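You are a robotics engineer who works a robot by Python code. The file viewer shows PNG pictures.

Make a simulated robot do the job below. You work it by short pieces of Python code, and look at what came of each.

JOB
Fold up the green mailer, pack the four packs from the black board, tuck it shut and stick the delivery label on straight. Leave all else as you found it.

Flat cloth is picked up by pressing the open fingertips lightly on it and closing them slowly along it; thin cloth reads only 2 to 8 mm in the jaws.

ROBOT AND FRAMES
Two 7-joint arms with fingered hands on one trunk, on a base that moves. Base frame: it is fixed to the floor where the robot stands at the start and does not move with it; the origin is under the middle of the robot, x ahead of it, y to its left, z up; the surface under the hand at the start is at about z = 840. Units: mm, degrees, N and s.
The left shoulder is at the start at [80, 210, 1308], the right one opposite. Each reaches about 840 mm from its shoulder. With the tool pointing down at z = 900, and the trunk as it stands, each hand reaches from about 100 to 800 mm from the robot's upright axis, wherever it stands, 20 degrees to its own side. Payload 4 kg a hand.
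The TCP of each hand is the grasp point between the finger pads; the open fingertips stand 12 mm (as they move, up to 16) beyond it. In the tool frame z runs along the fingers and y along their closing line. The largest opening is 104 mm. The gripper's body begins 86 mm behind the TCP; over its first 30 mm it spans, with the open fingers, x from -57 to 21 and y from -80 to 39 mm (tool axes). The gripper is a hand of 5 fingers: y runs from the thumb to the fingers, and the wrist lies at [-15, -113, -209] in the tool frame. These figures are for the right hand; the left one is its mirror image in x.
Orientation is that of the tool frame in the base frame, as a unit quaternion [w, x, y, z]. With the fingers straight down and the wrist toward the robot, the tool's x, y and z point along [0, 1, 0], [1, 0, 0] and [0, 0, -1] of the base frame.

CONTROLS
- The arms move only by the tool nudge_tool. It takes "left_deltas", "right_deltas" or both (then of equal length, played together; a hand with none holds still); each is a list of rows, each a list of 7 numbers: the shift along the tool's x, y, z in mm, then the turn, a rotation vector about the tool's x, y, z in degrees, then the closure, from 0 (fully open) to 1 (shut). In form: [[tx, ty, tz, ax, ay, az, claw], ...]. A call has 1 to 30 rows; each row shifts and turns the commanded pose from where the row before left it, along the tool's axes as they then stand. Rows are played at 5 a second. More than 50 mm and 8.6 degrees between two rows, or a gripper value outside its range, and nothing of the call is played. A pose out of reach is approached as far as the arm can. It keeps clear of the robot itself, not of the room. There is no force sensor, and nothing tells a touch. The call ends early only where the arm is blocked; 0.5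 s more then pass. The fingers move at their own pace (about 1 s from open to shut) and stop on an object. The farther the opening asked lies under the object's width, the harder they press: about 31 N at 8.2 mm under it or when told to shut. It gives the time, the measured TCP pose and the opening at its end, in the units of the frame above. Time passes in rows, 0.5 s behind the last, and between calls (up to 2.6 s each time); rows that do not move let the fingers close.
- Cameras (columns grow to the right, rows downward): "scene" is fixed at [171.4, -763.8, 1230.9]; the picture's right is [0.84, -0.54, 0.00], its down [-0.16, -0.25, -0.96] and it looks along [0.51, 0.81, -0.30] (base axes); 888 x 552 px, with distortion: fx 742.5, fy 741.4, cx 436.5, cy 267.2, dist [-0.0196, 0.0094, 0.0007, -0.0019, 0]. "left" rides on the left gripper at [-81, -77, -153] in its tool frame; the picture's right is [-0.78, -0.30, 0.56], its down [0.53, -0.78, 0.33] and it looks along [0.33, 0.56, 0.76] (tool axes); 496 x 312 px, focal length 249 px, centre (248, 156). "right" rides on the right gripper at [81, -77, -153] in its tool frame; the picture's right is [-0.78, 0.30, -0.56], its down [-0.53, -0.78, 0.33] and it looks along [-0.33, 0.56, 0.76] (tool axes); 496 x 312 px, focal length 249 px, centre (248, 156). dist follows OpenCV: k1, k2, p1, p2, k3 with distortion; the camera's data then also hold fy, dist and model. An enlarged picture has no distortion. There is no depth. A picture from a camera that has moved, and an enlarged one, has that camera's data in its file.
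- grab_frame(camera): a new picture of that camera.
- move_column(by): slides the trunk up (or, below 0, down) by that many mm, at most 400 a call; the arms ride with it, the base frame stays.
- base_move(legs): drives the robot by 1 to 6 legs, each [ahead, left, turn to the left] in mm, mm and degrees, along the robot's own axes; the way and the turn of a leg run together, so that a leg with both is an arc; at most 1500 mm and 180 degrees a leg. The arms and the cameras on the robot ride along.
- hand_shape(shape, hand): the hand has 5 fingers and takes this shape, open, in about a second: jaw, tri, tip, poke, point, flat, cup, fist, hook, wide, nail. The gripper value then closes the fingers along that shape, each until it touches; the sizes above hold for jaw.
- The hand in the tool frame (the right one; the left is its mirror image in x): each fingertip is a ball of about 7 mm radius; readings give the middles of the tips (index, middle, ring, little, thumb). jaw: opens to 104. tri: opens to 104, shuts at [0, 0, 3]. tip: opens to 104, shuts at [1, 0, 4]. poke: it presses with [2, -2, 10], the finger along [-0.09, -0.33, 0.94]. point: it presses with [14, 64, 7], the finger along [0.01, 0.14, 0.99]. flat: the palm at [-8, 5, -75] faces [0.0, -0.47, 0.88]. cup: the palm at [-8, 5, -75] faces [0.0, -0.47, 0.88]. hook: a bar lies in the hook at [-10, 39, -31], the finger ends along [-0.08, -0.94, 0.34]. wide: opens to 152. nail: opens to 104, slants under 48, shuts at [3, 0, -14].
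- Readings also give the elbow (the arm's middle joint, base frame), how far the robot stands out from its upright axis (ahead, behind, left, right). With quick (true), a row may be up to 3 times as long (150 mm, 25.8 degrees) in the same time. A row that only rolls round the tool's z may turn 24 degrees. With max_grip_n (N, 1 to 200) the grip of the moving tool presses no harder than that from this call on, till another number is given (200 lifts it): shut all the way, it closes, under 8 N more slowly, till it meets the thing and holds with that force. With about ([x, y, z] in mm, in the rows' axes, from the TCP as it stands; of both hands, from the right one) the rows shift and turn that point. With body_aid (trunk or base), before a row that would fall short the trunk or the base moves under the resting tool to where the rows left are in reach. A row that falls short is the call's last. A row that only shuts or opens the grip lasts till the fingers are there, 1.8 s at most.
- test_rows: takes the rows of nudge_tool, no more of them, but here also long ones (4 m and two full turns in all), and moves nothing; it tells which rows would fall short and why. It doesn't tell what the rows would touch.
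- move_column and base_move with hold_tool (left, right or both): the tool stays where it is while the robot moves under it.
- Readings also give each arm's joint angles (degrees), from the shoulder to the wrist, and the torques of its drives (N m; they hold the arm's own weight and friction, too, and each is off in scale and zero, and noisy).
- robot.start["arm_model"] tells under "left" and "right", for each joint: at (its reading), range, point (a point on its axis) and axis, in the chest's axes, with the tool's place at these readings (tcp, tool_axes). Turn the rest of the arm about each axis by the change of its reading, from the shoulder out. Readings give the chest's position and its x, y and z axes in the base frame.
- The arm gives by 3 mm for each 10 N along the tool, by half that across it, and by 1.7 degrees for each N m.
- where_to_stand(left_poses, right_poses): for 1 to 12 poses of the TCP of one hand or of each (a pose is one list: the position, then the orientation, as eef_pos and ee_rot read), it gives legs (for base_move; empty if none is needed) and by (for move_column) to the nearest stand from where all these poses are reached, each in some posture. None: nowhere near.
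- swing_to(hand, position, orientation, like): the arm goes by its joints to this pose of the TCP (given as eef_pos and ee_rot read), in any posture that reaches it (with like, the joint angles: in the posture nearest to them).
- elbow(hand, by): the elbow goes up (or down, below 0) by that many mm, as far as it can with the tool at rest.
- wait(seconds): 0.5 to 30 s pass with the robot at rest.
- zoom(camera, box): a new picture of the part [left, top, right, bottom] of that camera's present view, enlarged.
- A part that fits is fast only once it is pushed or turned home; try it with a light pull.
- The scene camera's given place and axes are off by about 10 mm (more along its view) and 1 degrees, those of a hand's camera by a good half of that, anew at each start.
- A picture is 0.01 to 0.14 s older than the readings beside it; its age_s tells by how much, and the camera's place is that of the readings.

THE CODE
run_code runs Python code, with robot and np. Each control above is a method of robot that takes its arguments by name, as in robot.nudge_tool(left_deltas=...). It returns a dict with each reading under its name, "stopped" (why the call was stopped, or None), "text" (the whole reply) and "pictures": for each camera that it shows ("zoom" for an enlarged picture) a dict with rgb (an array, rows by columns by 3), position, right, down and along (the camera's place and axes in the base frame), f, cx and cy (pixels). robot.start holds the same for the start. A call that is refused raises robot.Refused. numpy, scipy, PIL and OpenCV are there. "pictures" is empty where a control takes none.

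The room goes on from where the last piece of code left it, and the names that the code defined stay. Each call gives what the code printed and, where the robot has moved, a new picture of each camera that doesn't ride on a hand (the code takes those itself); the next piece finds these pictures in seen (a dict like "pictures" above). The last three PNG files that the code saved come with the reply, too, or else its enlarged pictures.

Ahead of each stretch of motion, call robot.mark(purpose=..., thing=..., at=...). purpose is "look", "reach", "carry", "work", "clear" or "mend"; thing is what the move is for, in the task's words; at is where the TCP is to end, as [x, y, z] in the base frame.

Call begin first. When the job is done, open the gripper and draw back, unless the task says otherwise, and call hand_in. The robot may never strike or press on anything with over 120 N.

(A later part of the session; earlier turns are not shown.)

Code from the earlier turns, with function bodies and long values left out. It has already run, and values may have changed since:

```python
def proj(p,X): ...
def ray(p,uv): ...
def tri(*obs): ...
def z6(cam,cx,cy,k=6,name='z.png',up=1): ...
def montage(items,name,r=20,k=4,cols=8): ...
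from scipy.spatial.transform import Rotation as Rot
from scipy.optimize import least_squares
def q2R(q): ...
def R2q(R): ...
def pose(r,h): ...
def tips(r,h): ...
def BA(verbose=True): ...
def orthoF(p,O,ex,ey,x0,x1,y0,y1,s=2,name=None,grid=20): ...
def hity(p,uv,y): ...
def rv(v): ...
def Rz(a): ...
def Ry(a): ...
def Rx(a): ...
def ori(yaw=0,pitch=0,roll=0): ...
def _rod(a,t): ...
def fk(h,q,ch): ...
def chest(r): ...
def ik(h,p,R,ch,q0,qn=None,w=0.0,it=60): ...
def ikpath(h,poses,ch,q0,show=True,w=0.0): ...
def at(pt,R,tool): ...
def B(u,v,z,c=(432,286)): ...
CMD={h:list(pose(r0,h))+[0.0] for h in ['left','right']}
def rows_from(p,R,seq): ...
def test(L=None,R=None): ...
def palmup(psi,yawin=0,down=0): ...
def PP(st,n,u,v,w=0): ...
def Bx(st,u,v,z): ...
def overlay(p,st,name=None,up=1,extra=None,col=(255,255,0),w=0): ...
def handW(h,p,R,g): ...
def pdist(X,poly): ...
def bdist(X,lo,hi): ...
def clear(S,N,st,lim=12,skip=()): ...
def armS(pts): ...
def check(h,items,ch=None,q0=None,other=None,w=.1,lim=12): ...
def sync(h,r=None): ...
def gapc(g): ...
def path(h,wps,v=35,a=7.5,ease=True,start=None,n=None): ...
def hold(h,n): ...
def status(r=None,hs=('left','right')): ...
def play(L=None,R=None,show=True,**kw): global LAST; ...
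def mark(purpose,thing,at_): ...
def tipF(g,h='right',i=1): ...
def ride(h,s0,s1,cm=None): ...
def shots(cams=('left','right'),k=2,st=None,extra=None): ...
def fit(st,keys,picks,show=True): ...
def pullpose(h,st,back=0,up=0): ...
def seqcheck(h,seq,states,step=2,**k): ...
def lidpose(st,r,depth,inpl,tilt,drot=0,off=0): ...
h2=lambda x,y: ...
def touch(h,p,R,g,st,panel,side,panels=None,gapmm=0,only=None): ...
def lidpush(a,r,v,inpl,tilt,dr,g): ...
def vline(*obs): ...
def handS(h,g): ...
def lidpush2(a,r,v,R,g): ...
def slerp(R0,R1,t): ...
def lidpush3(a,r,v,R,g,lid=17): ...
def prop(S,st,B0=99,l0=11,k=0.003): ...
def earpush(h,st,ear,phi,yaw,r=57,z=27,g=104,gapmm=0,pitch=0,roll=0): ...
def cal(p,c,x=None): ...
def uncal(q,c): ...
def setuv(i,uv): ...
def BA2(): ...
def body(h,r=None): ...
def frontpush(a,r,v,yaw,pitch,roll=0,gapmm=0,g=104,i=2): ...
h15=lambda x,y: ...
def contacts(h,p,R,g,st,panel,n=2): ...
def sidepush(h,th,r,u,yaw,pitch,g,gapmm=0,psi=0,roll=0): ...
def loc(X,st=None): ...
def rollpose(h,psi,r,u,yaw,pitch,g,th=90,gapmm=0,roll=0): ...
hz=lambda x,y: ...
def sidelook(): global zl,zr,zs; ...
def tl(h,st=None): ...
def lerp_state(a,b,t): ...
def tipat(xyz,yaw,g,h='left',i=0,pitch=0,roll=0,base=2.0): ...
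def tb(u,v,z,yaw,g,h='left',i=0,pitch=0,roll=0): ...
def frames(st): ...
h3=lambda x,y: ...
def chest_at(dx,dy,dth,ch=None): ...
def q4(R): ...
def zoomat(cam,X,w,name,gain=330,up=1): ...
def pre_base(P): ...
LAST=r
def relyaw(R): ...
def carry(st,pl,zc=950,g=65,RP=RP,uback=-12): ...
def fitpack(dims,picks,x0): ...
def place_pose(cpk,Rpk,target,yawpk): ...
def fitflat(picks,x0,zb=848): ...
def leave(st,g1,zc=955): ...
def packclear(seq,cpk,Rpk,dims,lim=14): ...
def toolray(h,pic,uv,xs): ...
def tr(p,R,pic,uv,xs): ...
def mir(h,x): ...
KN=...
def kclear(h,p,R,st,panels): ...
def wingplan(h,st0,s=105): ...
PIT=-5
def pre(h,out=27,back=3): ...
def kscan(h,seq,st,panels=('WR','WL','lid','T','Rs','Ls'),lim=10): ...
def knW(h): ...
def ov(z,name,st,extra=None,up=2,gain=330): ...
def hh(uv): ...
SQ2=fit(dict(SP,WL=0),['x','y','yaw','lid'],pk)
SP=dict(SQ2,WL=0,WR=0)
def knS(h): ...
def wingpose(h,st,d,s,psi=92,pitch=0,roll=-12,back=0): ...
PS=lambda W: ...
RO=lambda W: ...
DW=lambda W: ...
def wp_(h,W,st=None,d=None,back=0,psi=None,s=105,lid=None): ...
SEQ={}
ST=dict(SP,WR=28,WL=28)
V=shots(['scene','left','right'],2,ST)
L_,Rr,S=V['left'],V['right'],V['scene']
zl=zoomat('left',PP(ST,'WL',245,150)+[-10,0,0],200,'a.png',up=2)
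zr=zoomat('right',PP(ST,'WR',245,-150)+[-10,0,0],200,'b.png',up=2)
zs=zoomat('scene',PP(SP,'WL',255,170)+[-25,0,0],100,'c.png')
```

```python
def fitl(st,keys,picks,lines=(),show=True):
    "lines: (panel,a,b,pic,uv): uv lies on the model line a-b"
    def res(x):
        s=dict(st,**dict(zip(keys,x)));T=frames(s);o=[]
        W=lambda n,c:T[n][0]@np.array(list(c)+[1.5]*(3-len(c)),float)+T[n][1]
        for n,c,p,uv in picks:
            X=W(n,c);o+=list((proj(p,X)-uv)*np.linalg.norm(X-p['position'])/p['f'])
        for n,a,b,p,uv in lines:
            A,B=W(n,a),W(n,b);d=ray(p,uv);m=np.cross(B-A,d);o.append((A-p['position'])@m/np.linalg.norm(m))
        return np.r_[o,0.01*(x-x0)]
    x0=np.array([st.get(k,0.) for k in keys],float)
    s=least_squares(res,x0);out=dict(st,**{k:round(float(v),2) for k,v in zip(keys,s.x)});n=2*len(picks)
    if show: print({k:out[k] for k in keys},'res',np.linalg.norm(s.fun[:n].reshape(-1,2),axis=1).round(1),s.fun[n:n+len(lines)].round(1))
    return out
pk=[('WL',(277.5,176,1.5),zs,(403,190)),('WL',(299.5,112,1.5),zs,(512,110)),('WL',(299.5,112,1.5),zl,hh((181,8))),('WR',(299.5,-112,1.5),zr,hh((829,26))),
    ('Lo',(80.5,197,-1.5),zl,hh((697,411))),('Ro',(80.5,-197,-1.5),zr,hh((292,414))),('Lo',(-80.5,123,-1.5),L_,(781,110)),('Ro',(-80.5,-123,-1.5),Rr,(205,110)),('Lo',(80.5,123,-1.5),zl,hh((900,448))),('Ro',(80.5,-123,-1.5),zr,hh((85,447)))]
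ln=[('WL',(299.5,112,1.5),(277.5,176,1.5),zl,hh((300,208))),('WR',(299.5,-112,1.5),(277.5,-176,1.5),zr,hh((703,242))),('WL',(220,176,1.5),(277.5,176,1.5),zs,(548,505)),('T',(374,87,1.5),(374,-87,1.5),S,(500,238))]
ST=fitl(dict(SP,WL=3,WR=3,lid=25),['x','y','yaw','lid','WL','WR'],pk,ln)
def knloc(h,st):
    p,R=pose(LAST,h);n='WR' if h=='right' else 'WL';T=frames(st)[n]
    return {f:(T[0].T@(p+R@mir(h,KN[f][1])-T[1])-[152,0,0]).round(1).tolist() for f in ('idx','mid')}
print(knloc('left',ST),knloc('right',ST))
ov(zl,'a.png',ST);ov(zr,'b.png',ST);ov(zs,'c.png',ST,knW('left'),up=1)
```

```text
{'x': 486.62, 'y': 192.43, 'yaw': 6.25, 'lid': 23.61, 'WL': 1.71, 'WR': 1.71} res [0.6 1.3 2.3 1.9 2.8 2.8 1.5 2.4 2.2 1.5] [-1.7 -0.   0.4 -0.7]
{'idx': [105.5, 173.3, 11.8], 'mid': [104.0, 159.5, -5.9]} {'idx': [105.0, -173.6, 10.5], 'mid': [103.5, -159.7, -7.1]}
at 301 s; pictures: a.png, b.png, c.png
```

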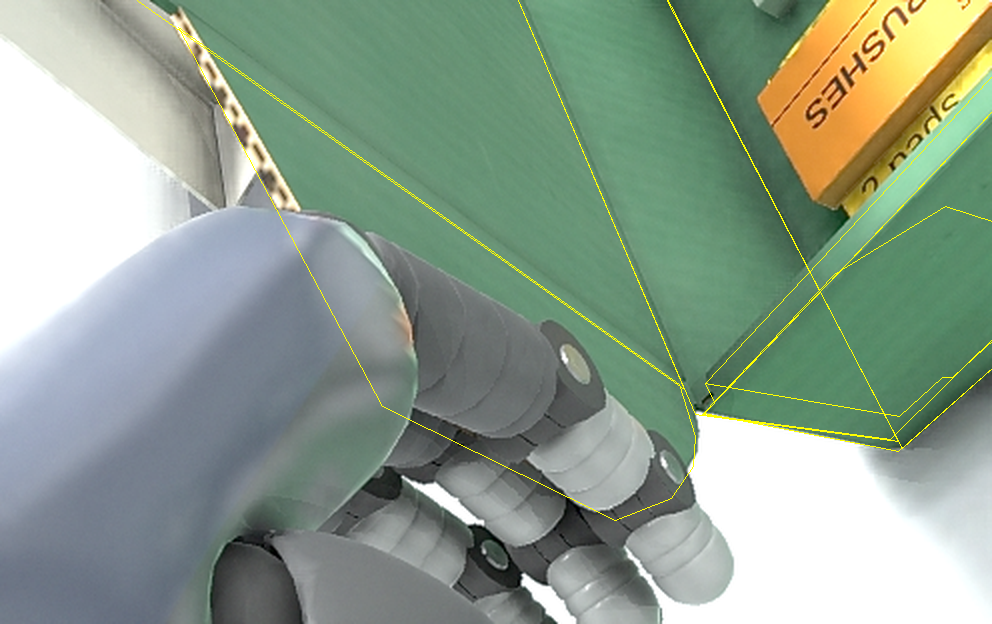

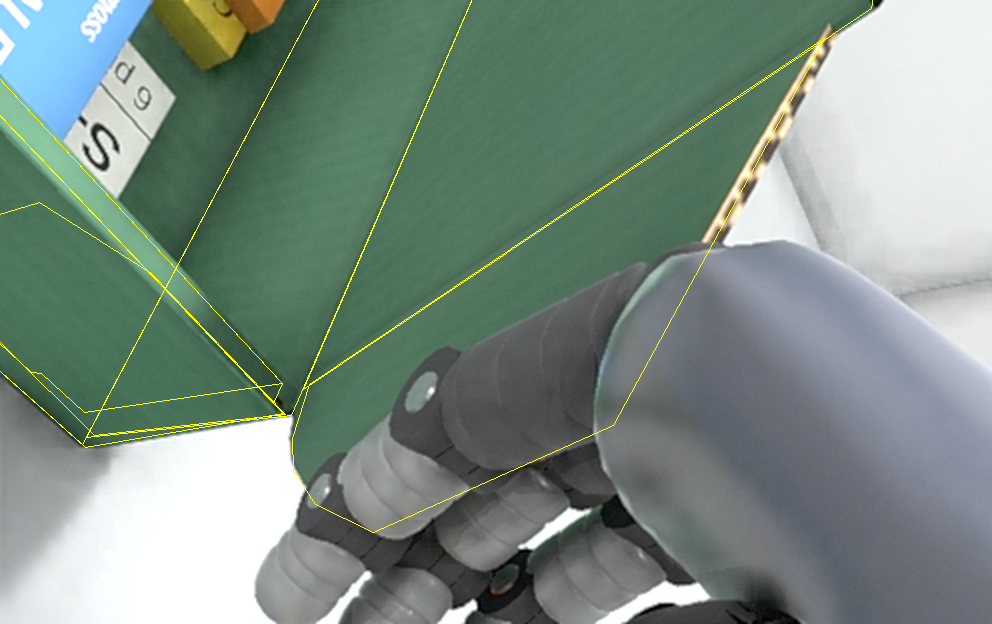

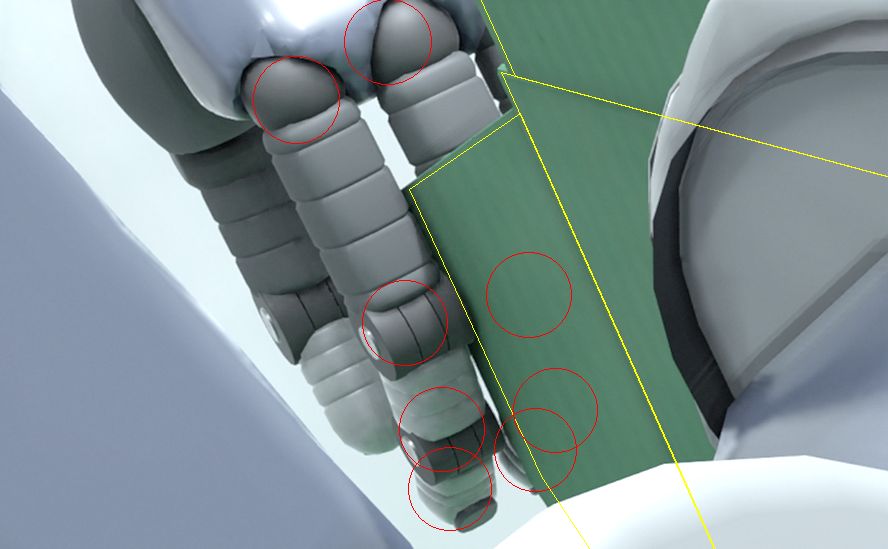

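```python
SP=dict(ST);RB=Rz(SP['yaw'])
SEQ={}
for h,sg in (('left',1),('right',-1)):
    p,R,c=CMD[h]
    SEQ[h]=path(h,[(p+RB@[4,sg*6,1],R,c,4),(p+RB@[9,sg*13,2],R,c,4),(p+RB@[17,sg*14,4],R,c,4)],n=6)
mark('mend','mailer lid wings',SEQ['right'][-1][0])
r=play(L=SEQ['left'],R=SEQ['right'])
V=shots(['left','right'],2,ST)
zl=zoomat('left',PP(ST,'WL',245,150),200,'a.png',up=2);zr=zoomat('right',PP(ST,'WR',245,-150),200,'b.png',up=2)
V['scene']=S
zs=zoomat('scene',PP(ST,'WL',255,170),100,'c.png')
```

```text
rows 6 t 302.9 chest [62.9, -8.3, 1279.2] 
left pos [531.9 427.9 985. ] err [ 0.1  0.1 -0.8] rot err [ 0.1  0.1 -0.1] gap 30.0 q [-98.4, -61.3, 113.6, 73.8, 89.1, -89.8, -99.4] el [185.0, 453.6, 1128.7]
   tips [[-6.2, 21.6, 3.7], [12.0, 22.3, 3.7], [27.3, 22.1, 0.4], [43.3, 23.7, -11.9], [0.0, -22.9, 3.1]] tq [-0.71, -13.55, 4.17, 3.73, 0.7, 0.18, 0.03]
right pos [581.5 -25.7 985.8] err [-0.7  0.6 -0. ] rot err [ 0.1 -0.1  0.2] gap 29.7 q [15.2, 49.0, -51.0, 81.8, 57.9, -81.2, -60.3] el [332.8, -303.8, 1075.8]
   tips [[5.8, 22.0, 3.0], [-11.7, 22.0, 3.9], [-27.9, 21.8, -1.0], [-42.5, 24.6, -12.1], [0.1, -23.2, 2.8]] tq [0.72, 11.63, 3.15, 4.16, 0.42, 0.66, -0.01]
at 303 s; pictures: scene, a.png, b.png, c.png
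```

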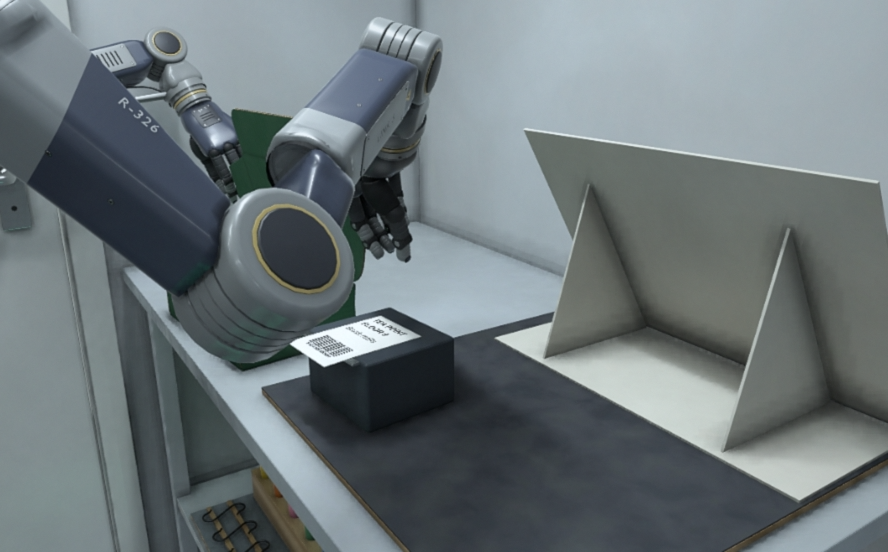

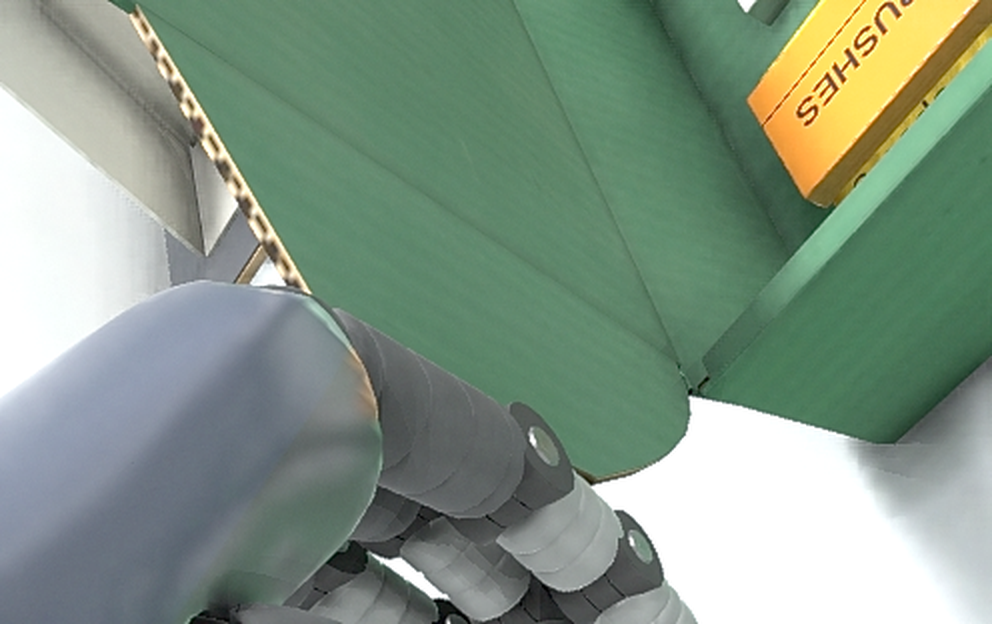

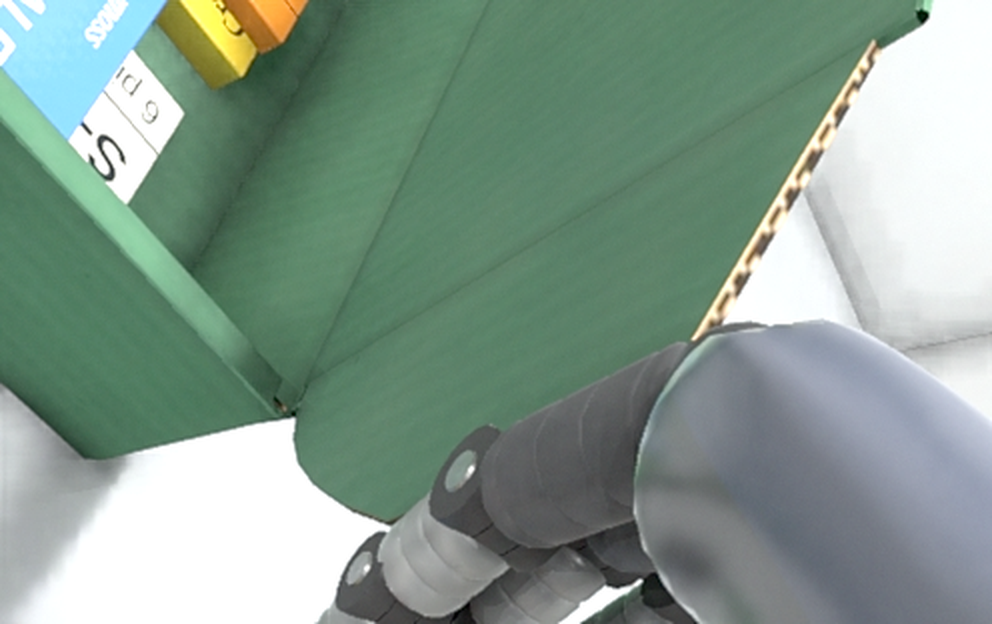

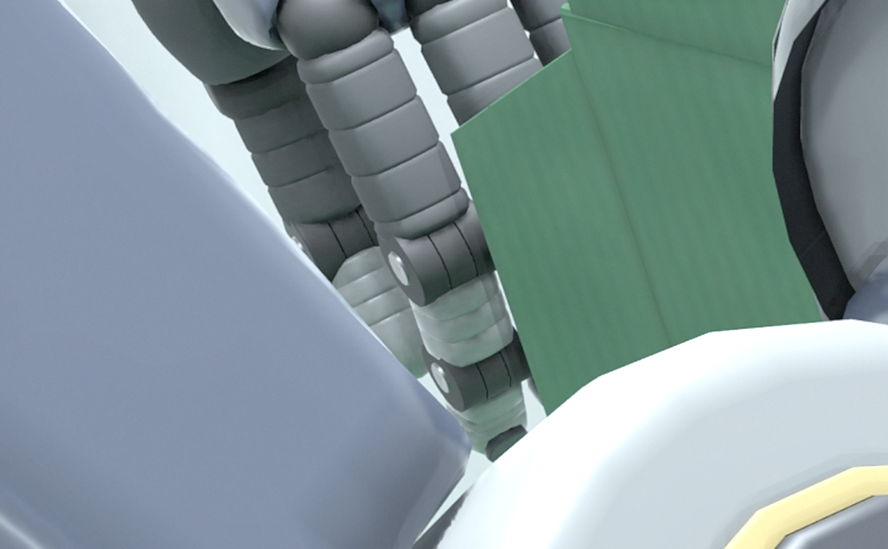

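```python
S=cal(seen['scene'],'S')
pk=[('WL',(277.5,176,1.5),zs,(451,134)),('WL',(299.5,112,1.5),zs,(570,51)),('WL',(299.5,112,1.5),zl,hh((139,8))),('WR',(299.5,-112,1.5),zr,hh((873,41))),
    ('Lo',(80.5,197,-1.5),zl,hh((692,395))),('Ro',(80.5,-197,-1.5),zr,hh((294,416))),('Lo',(80.5,123,-1.5),zl,hh((885,444))),('Ro',(80.5,-123,-1.5),zr,hh((90,460))),('WL',(220,176,1.5),zl,hh((596,480))),('WR',(220,-176,1.5),zr,hh((386,519)))]
ln=[('WL',(299.5,112,1.5),(277.5,176,1.5),zl,hh((310,290))),('WR',(299.5,-112,1.5),(277.5,-176,1.5),zr,hh((693,338))),('WL',(220,176,1.5),(277.5,176,1.5),zs,(546,413))]
ST=fitl(dict(SP,WL=0,WR=0,lid=17),['x','y','yaw','lid','WL','WR'],pk,ln)
print(knloc('left',ST),knloc('right',ST))
ST0=fitl(dict(SP,WL=0,WR=0,lid=17),['x','y','yaw','lid'],pk,ln)
print(knloc('left',ST0),knloc('right',ST0))
pl,Rl=pose(LAST,'left');pr,Rr_=pose(LAST,'right')
X,e=tri((zs,(396,268)),(zl,hh((542,444))));print('hub',(Rl.T@(X-pl)).round(1),e)
for uv in [(440,270),(476,252),(489,250)]: print(tr(pl,Rl,zs,uv,-8))
ov(zl,'a.png',ST);ov(zr,'b.png',ST);ov(zs,'c.png',ST,knW('left'),up=1)
```

```text
{'x': 487.49, 'y': 188.16, 'yaw': 6.43, 'lid': 17.95, 'WL': 1.04, 'WR': 1.95} res [0.8 1.6 1.  1.  2.5 2.8 2.  1.6 0.5 0.5] [-0.7 -0.2  0.3]
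{'idx': [102.7, 192.7, 4.0], 'mid': [102.9, 179.1, -13.9]} {'idx': [103.9, -182.7, 4.4], 'mid': [104.2, -168.8, -13.3]}
{'x': 487.14, 'y': 188.21, 'yaw': 6.39, 'lid': 18.13} res [0.6 1.6 1.1 1.6 2.6 2.9 2.1 1.3 1.  1.6] [-1.1  0.6 -0.3]
{'idx': [102.7, 192.6, 5.0], 'mid': [102.8, 179.3, -13.2]} {'idx': [103.8, -182.5, 6.0], 'mid': [104.1, -169.2, -12.2]}
hub [-17.6  39.  -36.1] [np.float64(0.3), np.float64(0.3)]
[ -8.   33.9 -30.3]
[ -8.   54.  -38.8]
[ -8.   60.3 -40.7]
at 303 s; pictures: a.png, b.png, c.png
```

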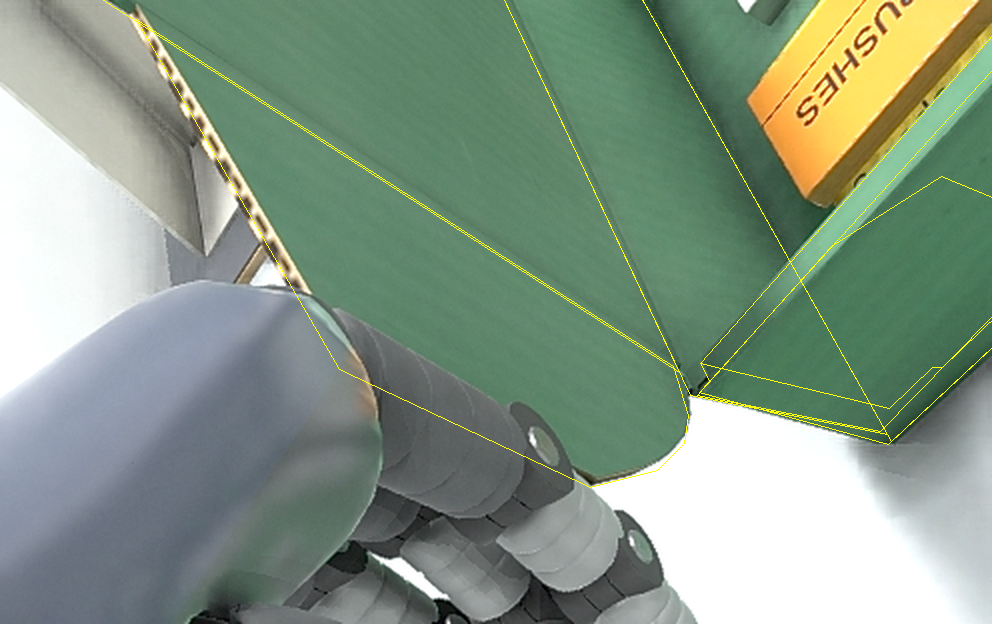

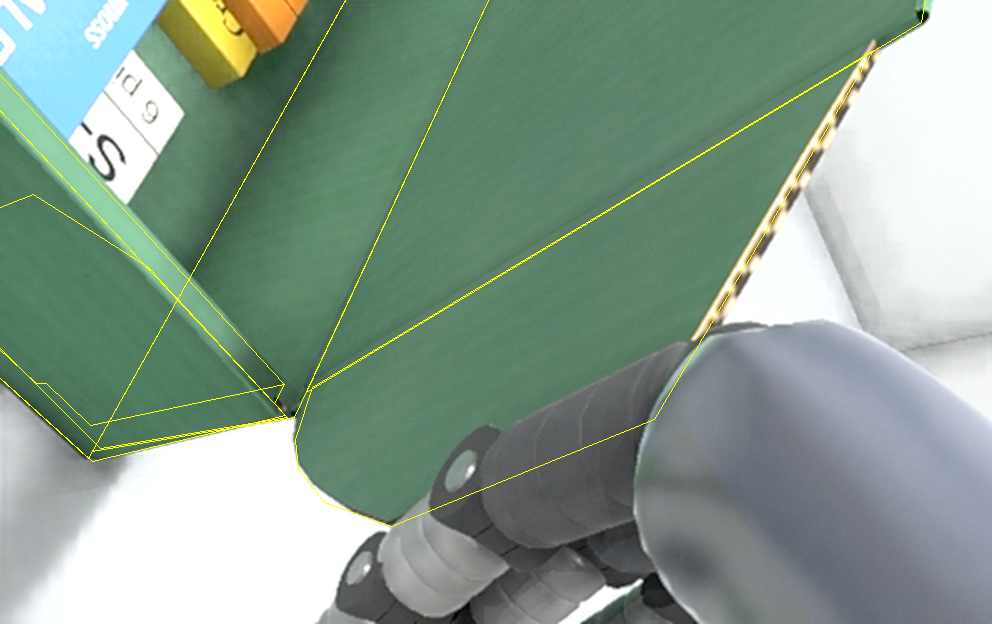

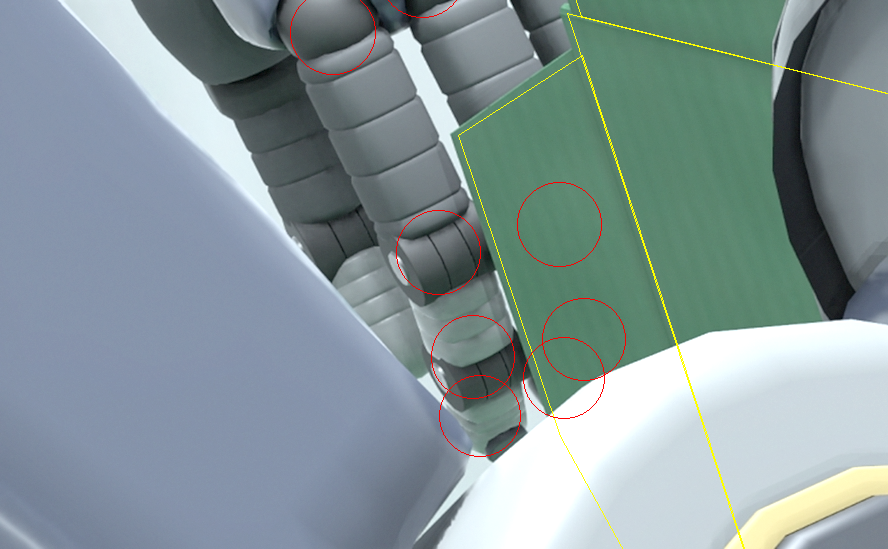

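```python
SP=dict(ST,WL=1,WR=1.5);RB=Rz(SP['yaw'])
def edgepose(h,st,W,gapv=7.5,w=0,s=103,psi=None,roll=None,pitch=None):
    "index knuckle against the wing's outer edge; gapv is lateral, w is toward the robot"
    sg=1 if h=='right' else -1;n='WR' if h=='right' else 'WL';s2=dict(st,**{n:W})
    Rl_=frames(s2)['lid'][0];X=PP(s2,n,152+s,-sg*176,0)+Rl_@np.array([0,-sg*gapv,w])
    R=Rz(st['yaw'])@ori(sg*(psi or 91),PIT if pitch is None else pitch,sg*(roll or -17.5))
    return X-R@mir(h,KN['idx'][1]),R,gapc(30)
for h in ('left','right'): print(h,relyaw(CMD[h][1])-SP['yaw'],CMD[h][0]-edgepose(h,SP,1,10)[0],Rot.from_matrix(CMD[h][1]@edgepose(h,SP,1,10)[1].T).as_rotvec(degrees=True))
SEQ={}
SEQ['right']=[edgepose('right',SP,1.5,9.5,3.5),edgepose('right',SP,1.5,10,0),edgepose('right',SP,1.5,8,-.3)]
SEQ['left']=[edgepose('left',SP,1,14,2.5),edgepose('left',SP,1,10.5,0),edgepose('left',SP,1,8,-.3)]
for h in SEQ: SEQ[h]+=[edgepose(h,SP,2,6.3),edgepose(h,SP,4.5,5.3),edgepose(h,SP,8,4.6),edgepose(h,SP,11,4.2)]
mark('work','mailer lid wings',SEQ['right'][-1][0])
r=play(L=SEQ['left'],R=SEQ['right'])
ST=dict(SP,WL=11,WR=11)
V=shots(['left','right'],2,ST);V['scene']=S
zl=zoomat('left',PP(ST,'WL',245,150),200,'a.png',up=2);zr=zoomat('right',PP(ST,'WR',245,-150),200,'b.png',up=2)
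zs=zoomat('scene',PP(ST,'WL',255,170),100,'c.png')
```

```text
left -87.92010504134063 [-6.42771843  6.4299119  -0.61842647] [-0.05829029  0.53320475  1.6176626 ]
right 87.76010504134064 [-6.58171283  1.66355941 -0.61842647] [-0.06110338  0.53289343 -1.77766144]
rows 7 t 304.8 chest [62.8, -8.1, 1279.2] 
left pos [527.3 416.7 982.7] err [-1.   3.4 -1.1] rot err [-0.4  0.1 -0.1] gap 31.1 q [-97.7, -60.2, 113.0, 75.8, 89.2, -89.8, -99.8] el [179.6, 453.5, 1123.0]
   tips [[-5.3, 19.1, 3.0], [12.0, 22.3, 3.7], [27.3, 22.1, 0.4], [43.3, 23.7, -11.9], [0.0, -22.9, 3.1]] tq [-4.8, -10.81, 3.31, 5.89, 2.64, -0.02, 0.19]
right pos [578.8 -24.6 984. ] err [ 1.5 -2.4  0.2] rot err [ 0.2 -0.1 -0.1] gap 29.7 q [15.6, 48.2, -51.0, 82.5, 58.1, -81.2, -62.2] el [330.0, -305.1, 1066.3]
   tips [[5.8, 18.3, 3.2], [-11.7, 22.0, 3.9], [-27.9, 21.8, -1.0], [-42.5, 24.6, -12.1], [0.1, -23.2, 2.8]] tq [-3.15, 10.33, 2.17, 5.48, 2.12, 1.48, 0.1]
at 305 s; pictures: scene, a.png, b.png, c.png
```

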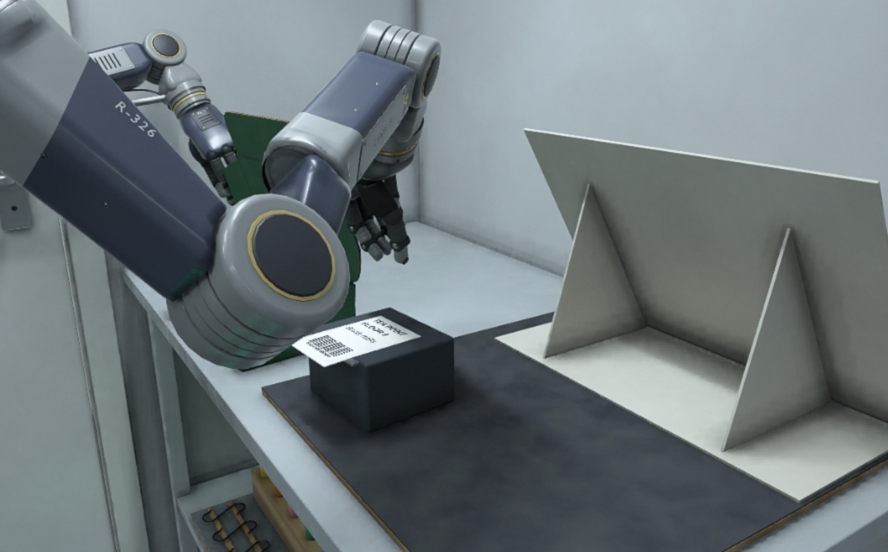

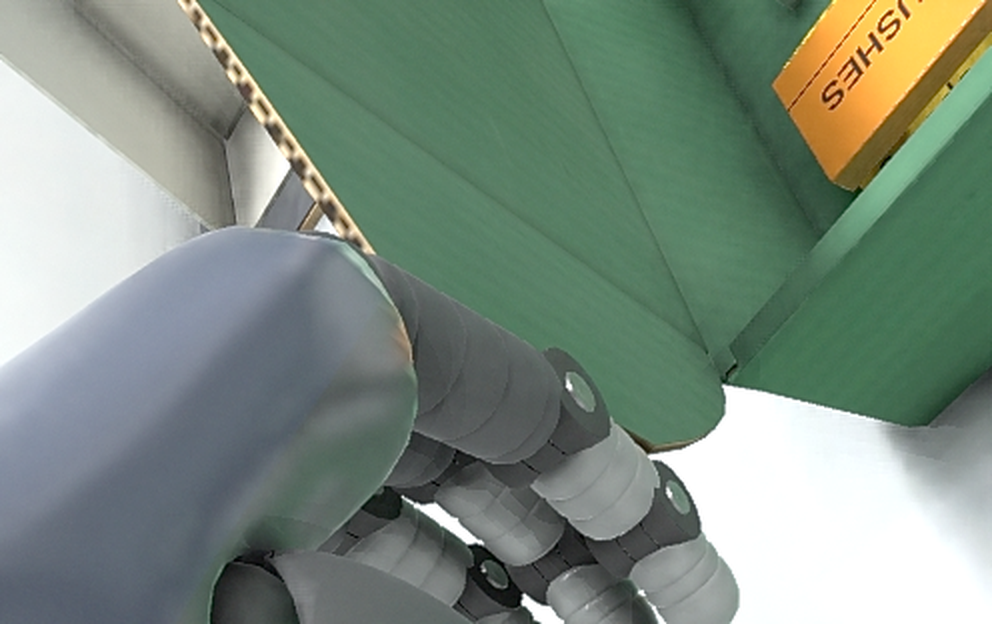

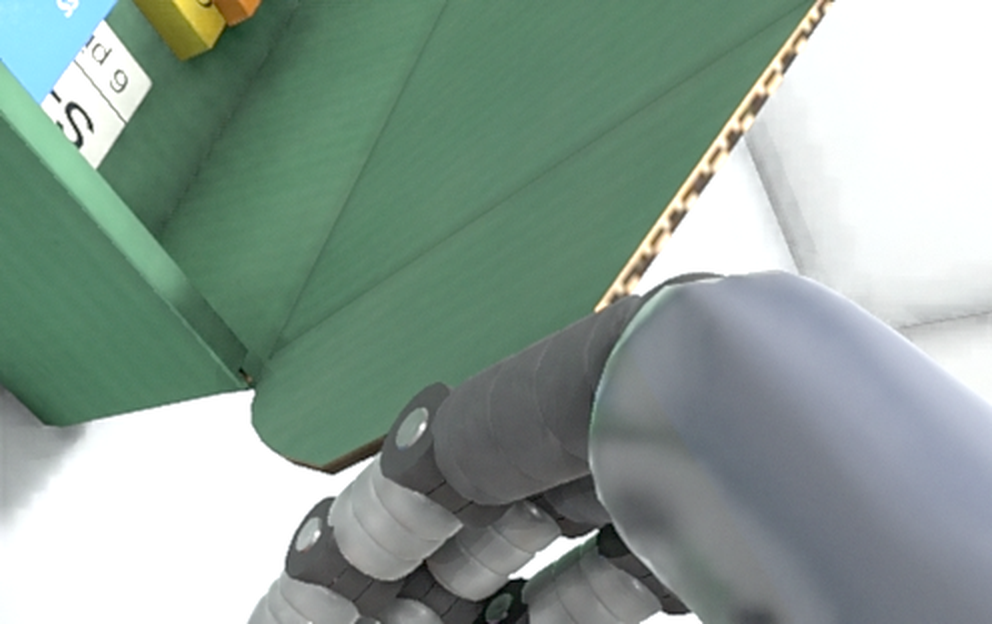

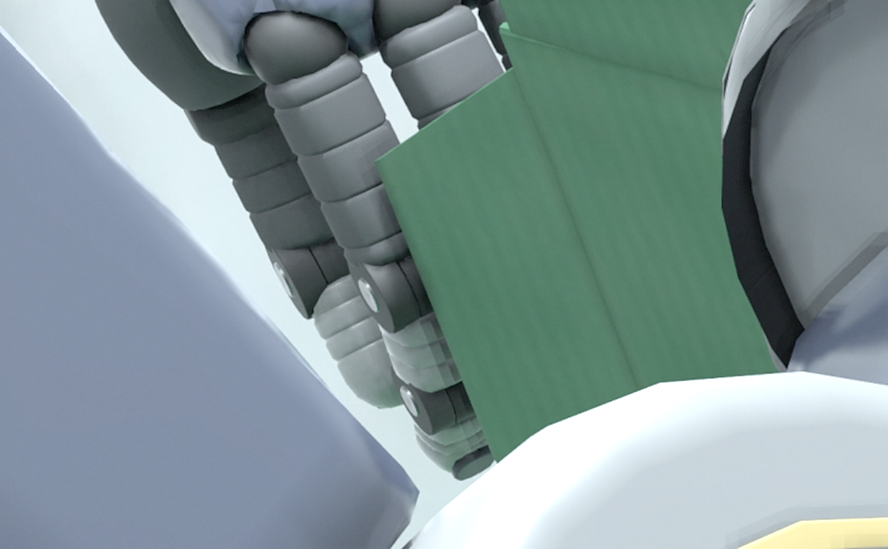

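```python
pk=[('WL',(277.5,176,1.5),zs,(376,162)),('WL',(299.5,112,1.5),zs,(514,68)),
    ('Lo',(80.5,197,-1.5),zl,hh((727,386))),('Ro',(80.5,-197,-1.5),zr,hh((250,390))),('Lo',(80.5,123,-1.5),zl,hh((920,427))),('Ro',(80.5,-123,-1.5),zr,hh((48,427))),('WL',(220,176,1.5),zl,hh((654,450))),('WR',(220,-176,1.5),zr,hh((325,469)))]
ln=[('WL',(299.5,112,1.5),(277.5,176,1.5),zl,hh((374,250))),('WL',(299.5,112,1.5),(277.5,176,1.5),zl,hh((192,0))),('WR',(299.5,-112,1.5),(277.5,-176,1.5),zr,hh((594,308))),('WR',(299.5,-112,1.5),(277.5,-176,1.5),zr,hh((820,0))),('WL',(220,176,1.5),(277.5,176,1.5),zs,(497,461)),
    ('lid',(154,112,1.5),(299,112,1.5),zl,hh((330,75))),('lid',(154,-112,1.5),(299,-112,1.5),zr,hh((690,85)))]
ST=fitl(dict(SP,WL=5,WR=5,lid=20),['x','y','yaw','lid','WL','WR'],pk,ln)
print(knloc('left',ST),knloc('right',ST))
ov(zl,'a.png',ST);ov(zr,'b.png',ST)
def Fext(h,r,r0):
    "force on the hand from the change in drive torques"
    pp,RR_,pts,ax=fk(h,r[h+'_joint angles'],chest(r));J=np.cross(ax,pp+[0,0,35]-pts)/1000
    dt=np.array(r[h+'_joint torques'])-np.array(r0);return -np.linalg.lstsq(J,dt,rcond=None)[0]
TL0=[-0.71,-13.0,4.17,3.73,0.7,0.18,0.03];TR0=[0.72,11.3,3.15,4.16,0.42,0.66,-0.01]
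print(Fext('left',LAST,TL0).round(1),Fext('right',LAST,TR0).round(1))
```

```text
{'x': 485.5, 'y': 185.66, 'yaw': 6.23, 'lid': 20.59, 'WL': 5.25, 'WR': 5.58} res [0.6 1.7 1.2 0.4 0.8 1.4 0.4 0.6] [-0.7  0.5  0.6 -0.4  0.3  1.3  0.8]
{'idx': [102.4, 185.5, -0.0], 'mid': [102.1, 170.2, -16.5]} {'idx': [102.6, -179.2, -3.1], 'mid': [102.3, -163.7, -19.5]}
[-2.1  9.4 -0.4] [ 1.  -8.4 -0.1]
at 305 s; pictures: a.png, b.png
```

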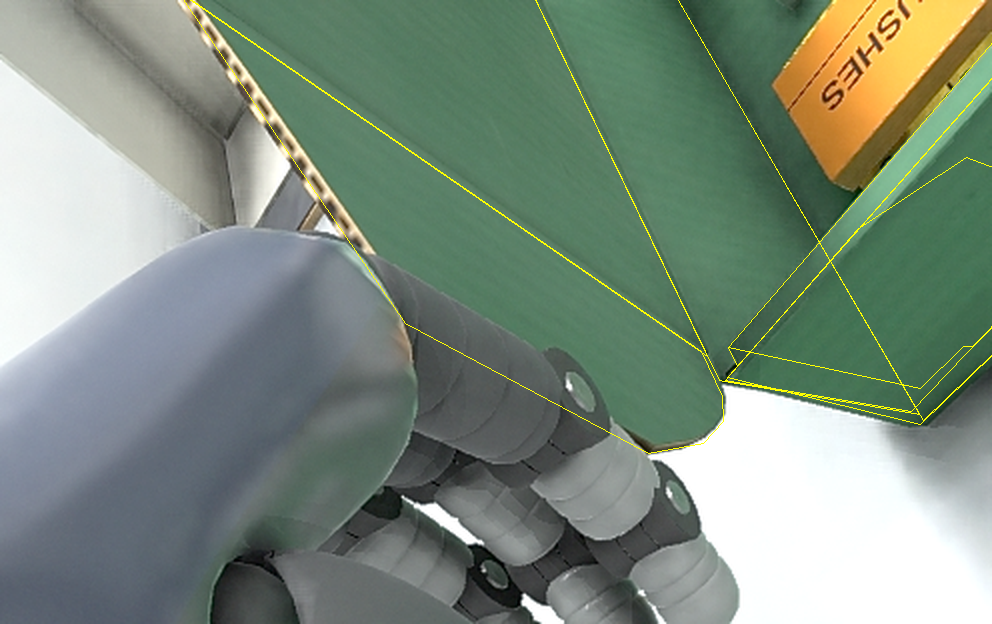

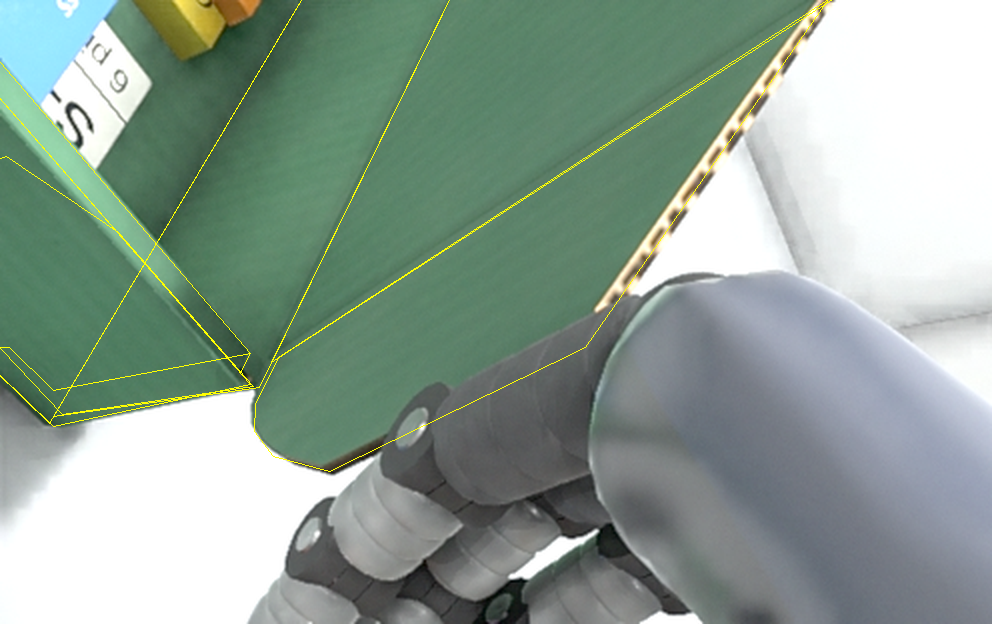

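```python
SEQ={h:[edgepose(h,SP,W,g) for W,g in [(13,3.4),(16,2.8),(20,2.6),(25,3.0),(30,3.6)]] for h in ('left','right')}
mark('work','mailer lid wings',SEQ['right'][-1][0])
r=play(L=SEQ['left'],R=SEQ['right'])
print(Fext('left',LAST,TL0).round(1),Fext('right',LAST,TR0).round(1))
ST=dict(SP,WL=30,WR=30)
V=shots(['scene','left','right'],2,ST)
```

```text
rows 5 t 306.3 chest [62.6, -8.1, 1279.4] 
left pos [511.3 402.2 977.2] err [ 1.2 -1.  -1.8] rot err [-0.4  0.2 -0.1] gap 31.1 q [-94.1, -57.7, 111.2, 81.6, 88.1, -89.7, -97.8] el [162.6, 448.2, 1111.2]
   tips [[-6.6, 22.4, 4.0], [12.0, 22.3, 3.7], [27.3, 22.1, 0.4], [43.3, 23.7, -11.9], [0.0, -22.9, 3.1]] tq [-1.45, -12.36, 3.81, 3.94, 0.72, 0.1, 0.11]
right pos [556.1 -17.3 977.8] err [-1.3 -0.9 -1.2] rot err [ 0.1 -0.1 -0. ] gap 31.0 q [16.8, 45.9, -53.9, 87.0, 56.4, -80.9, -58.8] el [321.2, -306.8, 1060.2]
   tips [[5.5, 22.9, 3.6], [-11.7, 22.0, 3.9], [-27.9, 21.8, -1.0], [-42.5, 24.6, -12.1], [0.1, -23.2, 2.8]] tq [1.24, 10.99, 3.2, 4.43, 0.48, 0.56, -0.04]
[-0.7  1.5  1. ] [ 1.6  1.6 -0.6]
at 306 s; pictures: scene, scene.png, left.png, right.png
```

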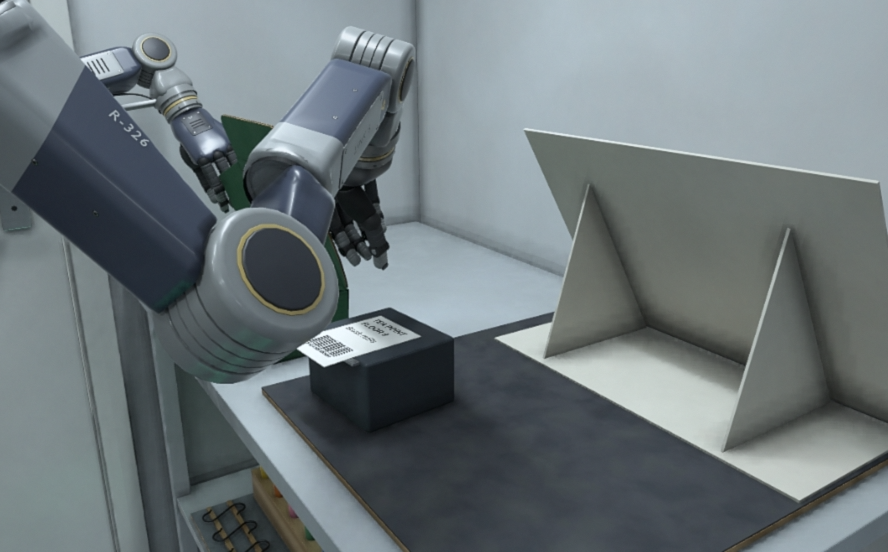

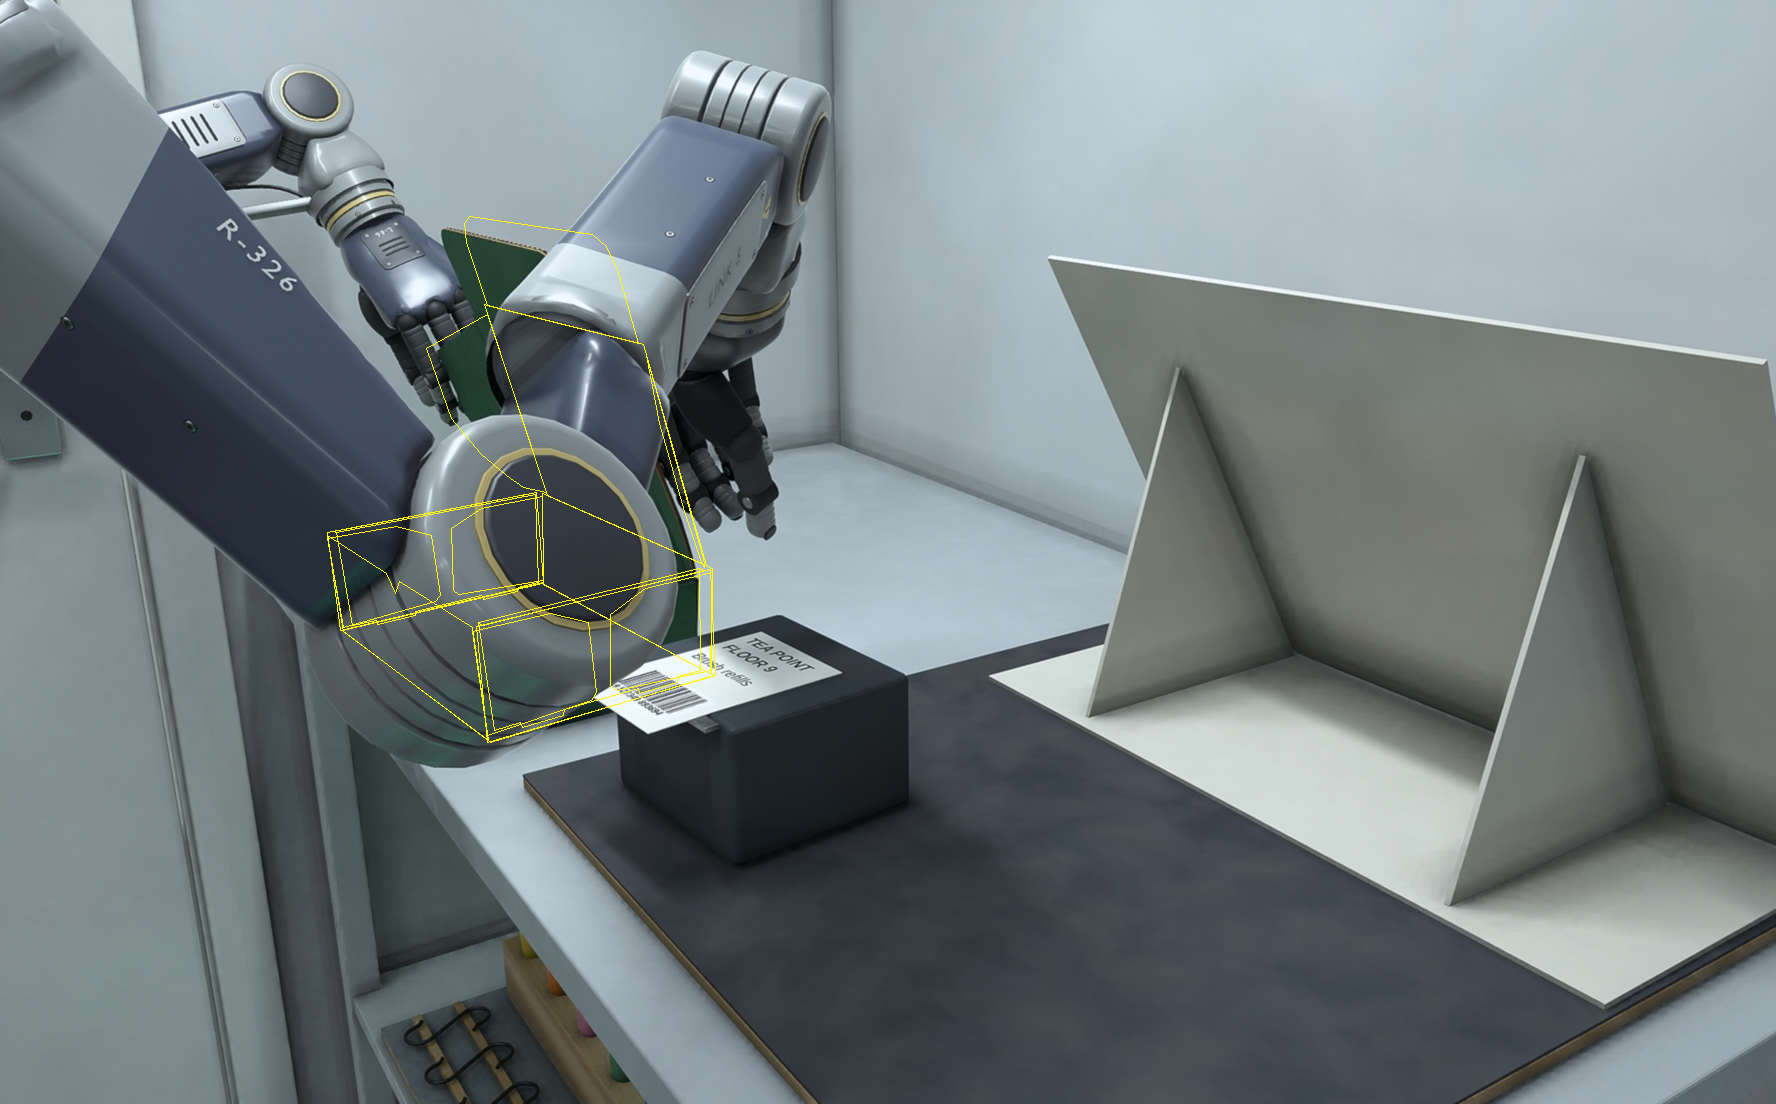

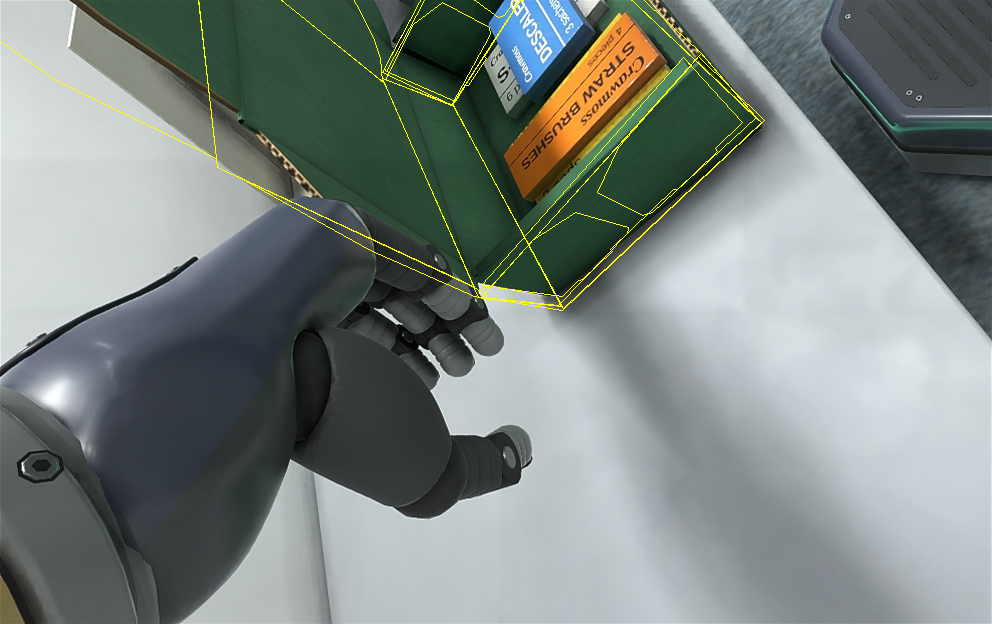

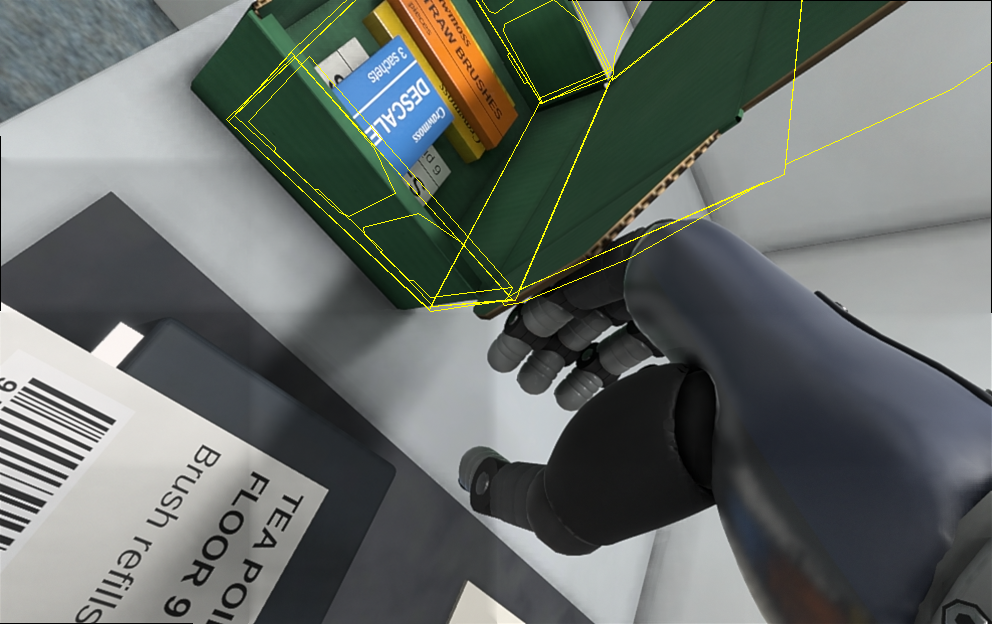

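```python
L_,Rr,S=V['left'],V['right'],V['scene']
zl=zoomat('left',PP(ST,'WL',245,140),220,'a.png',up=2);zr=zoomat('right',PP(ST,'WR',245,-140)+[-15,0,0],220,'b.png',up=2)
zs=zoomat('scene',PP(ST,'WL',255,170),100,'c.png')
```

```text
at 306 s; pictures: a.png, b.png, c.png
```

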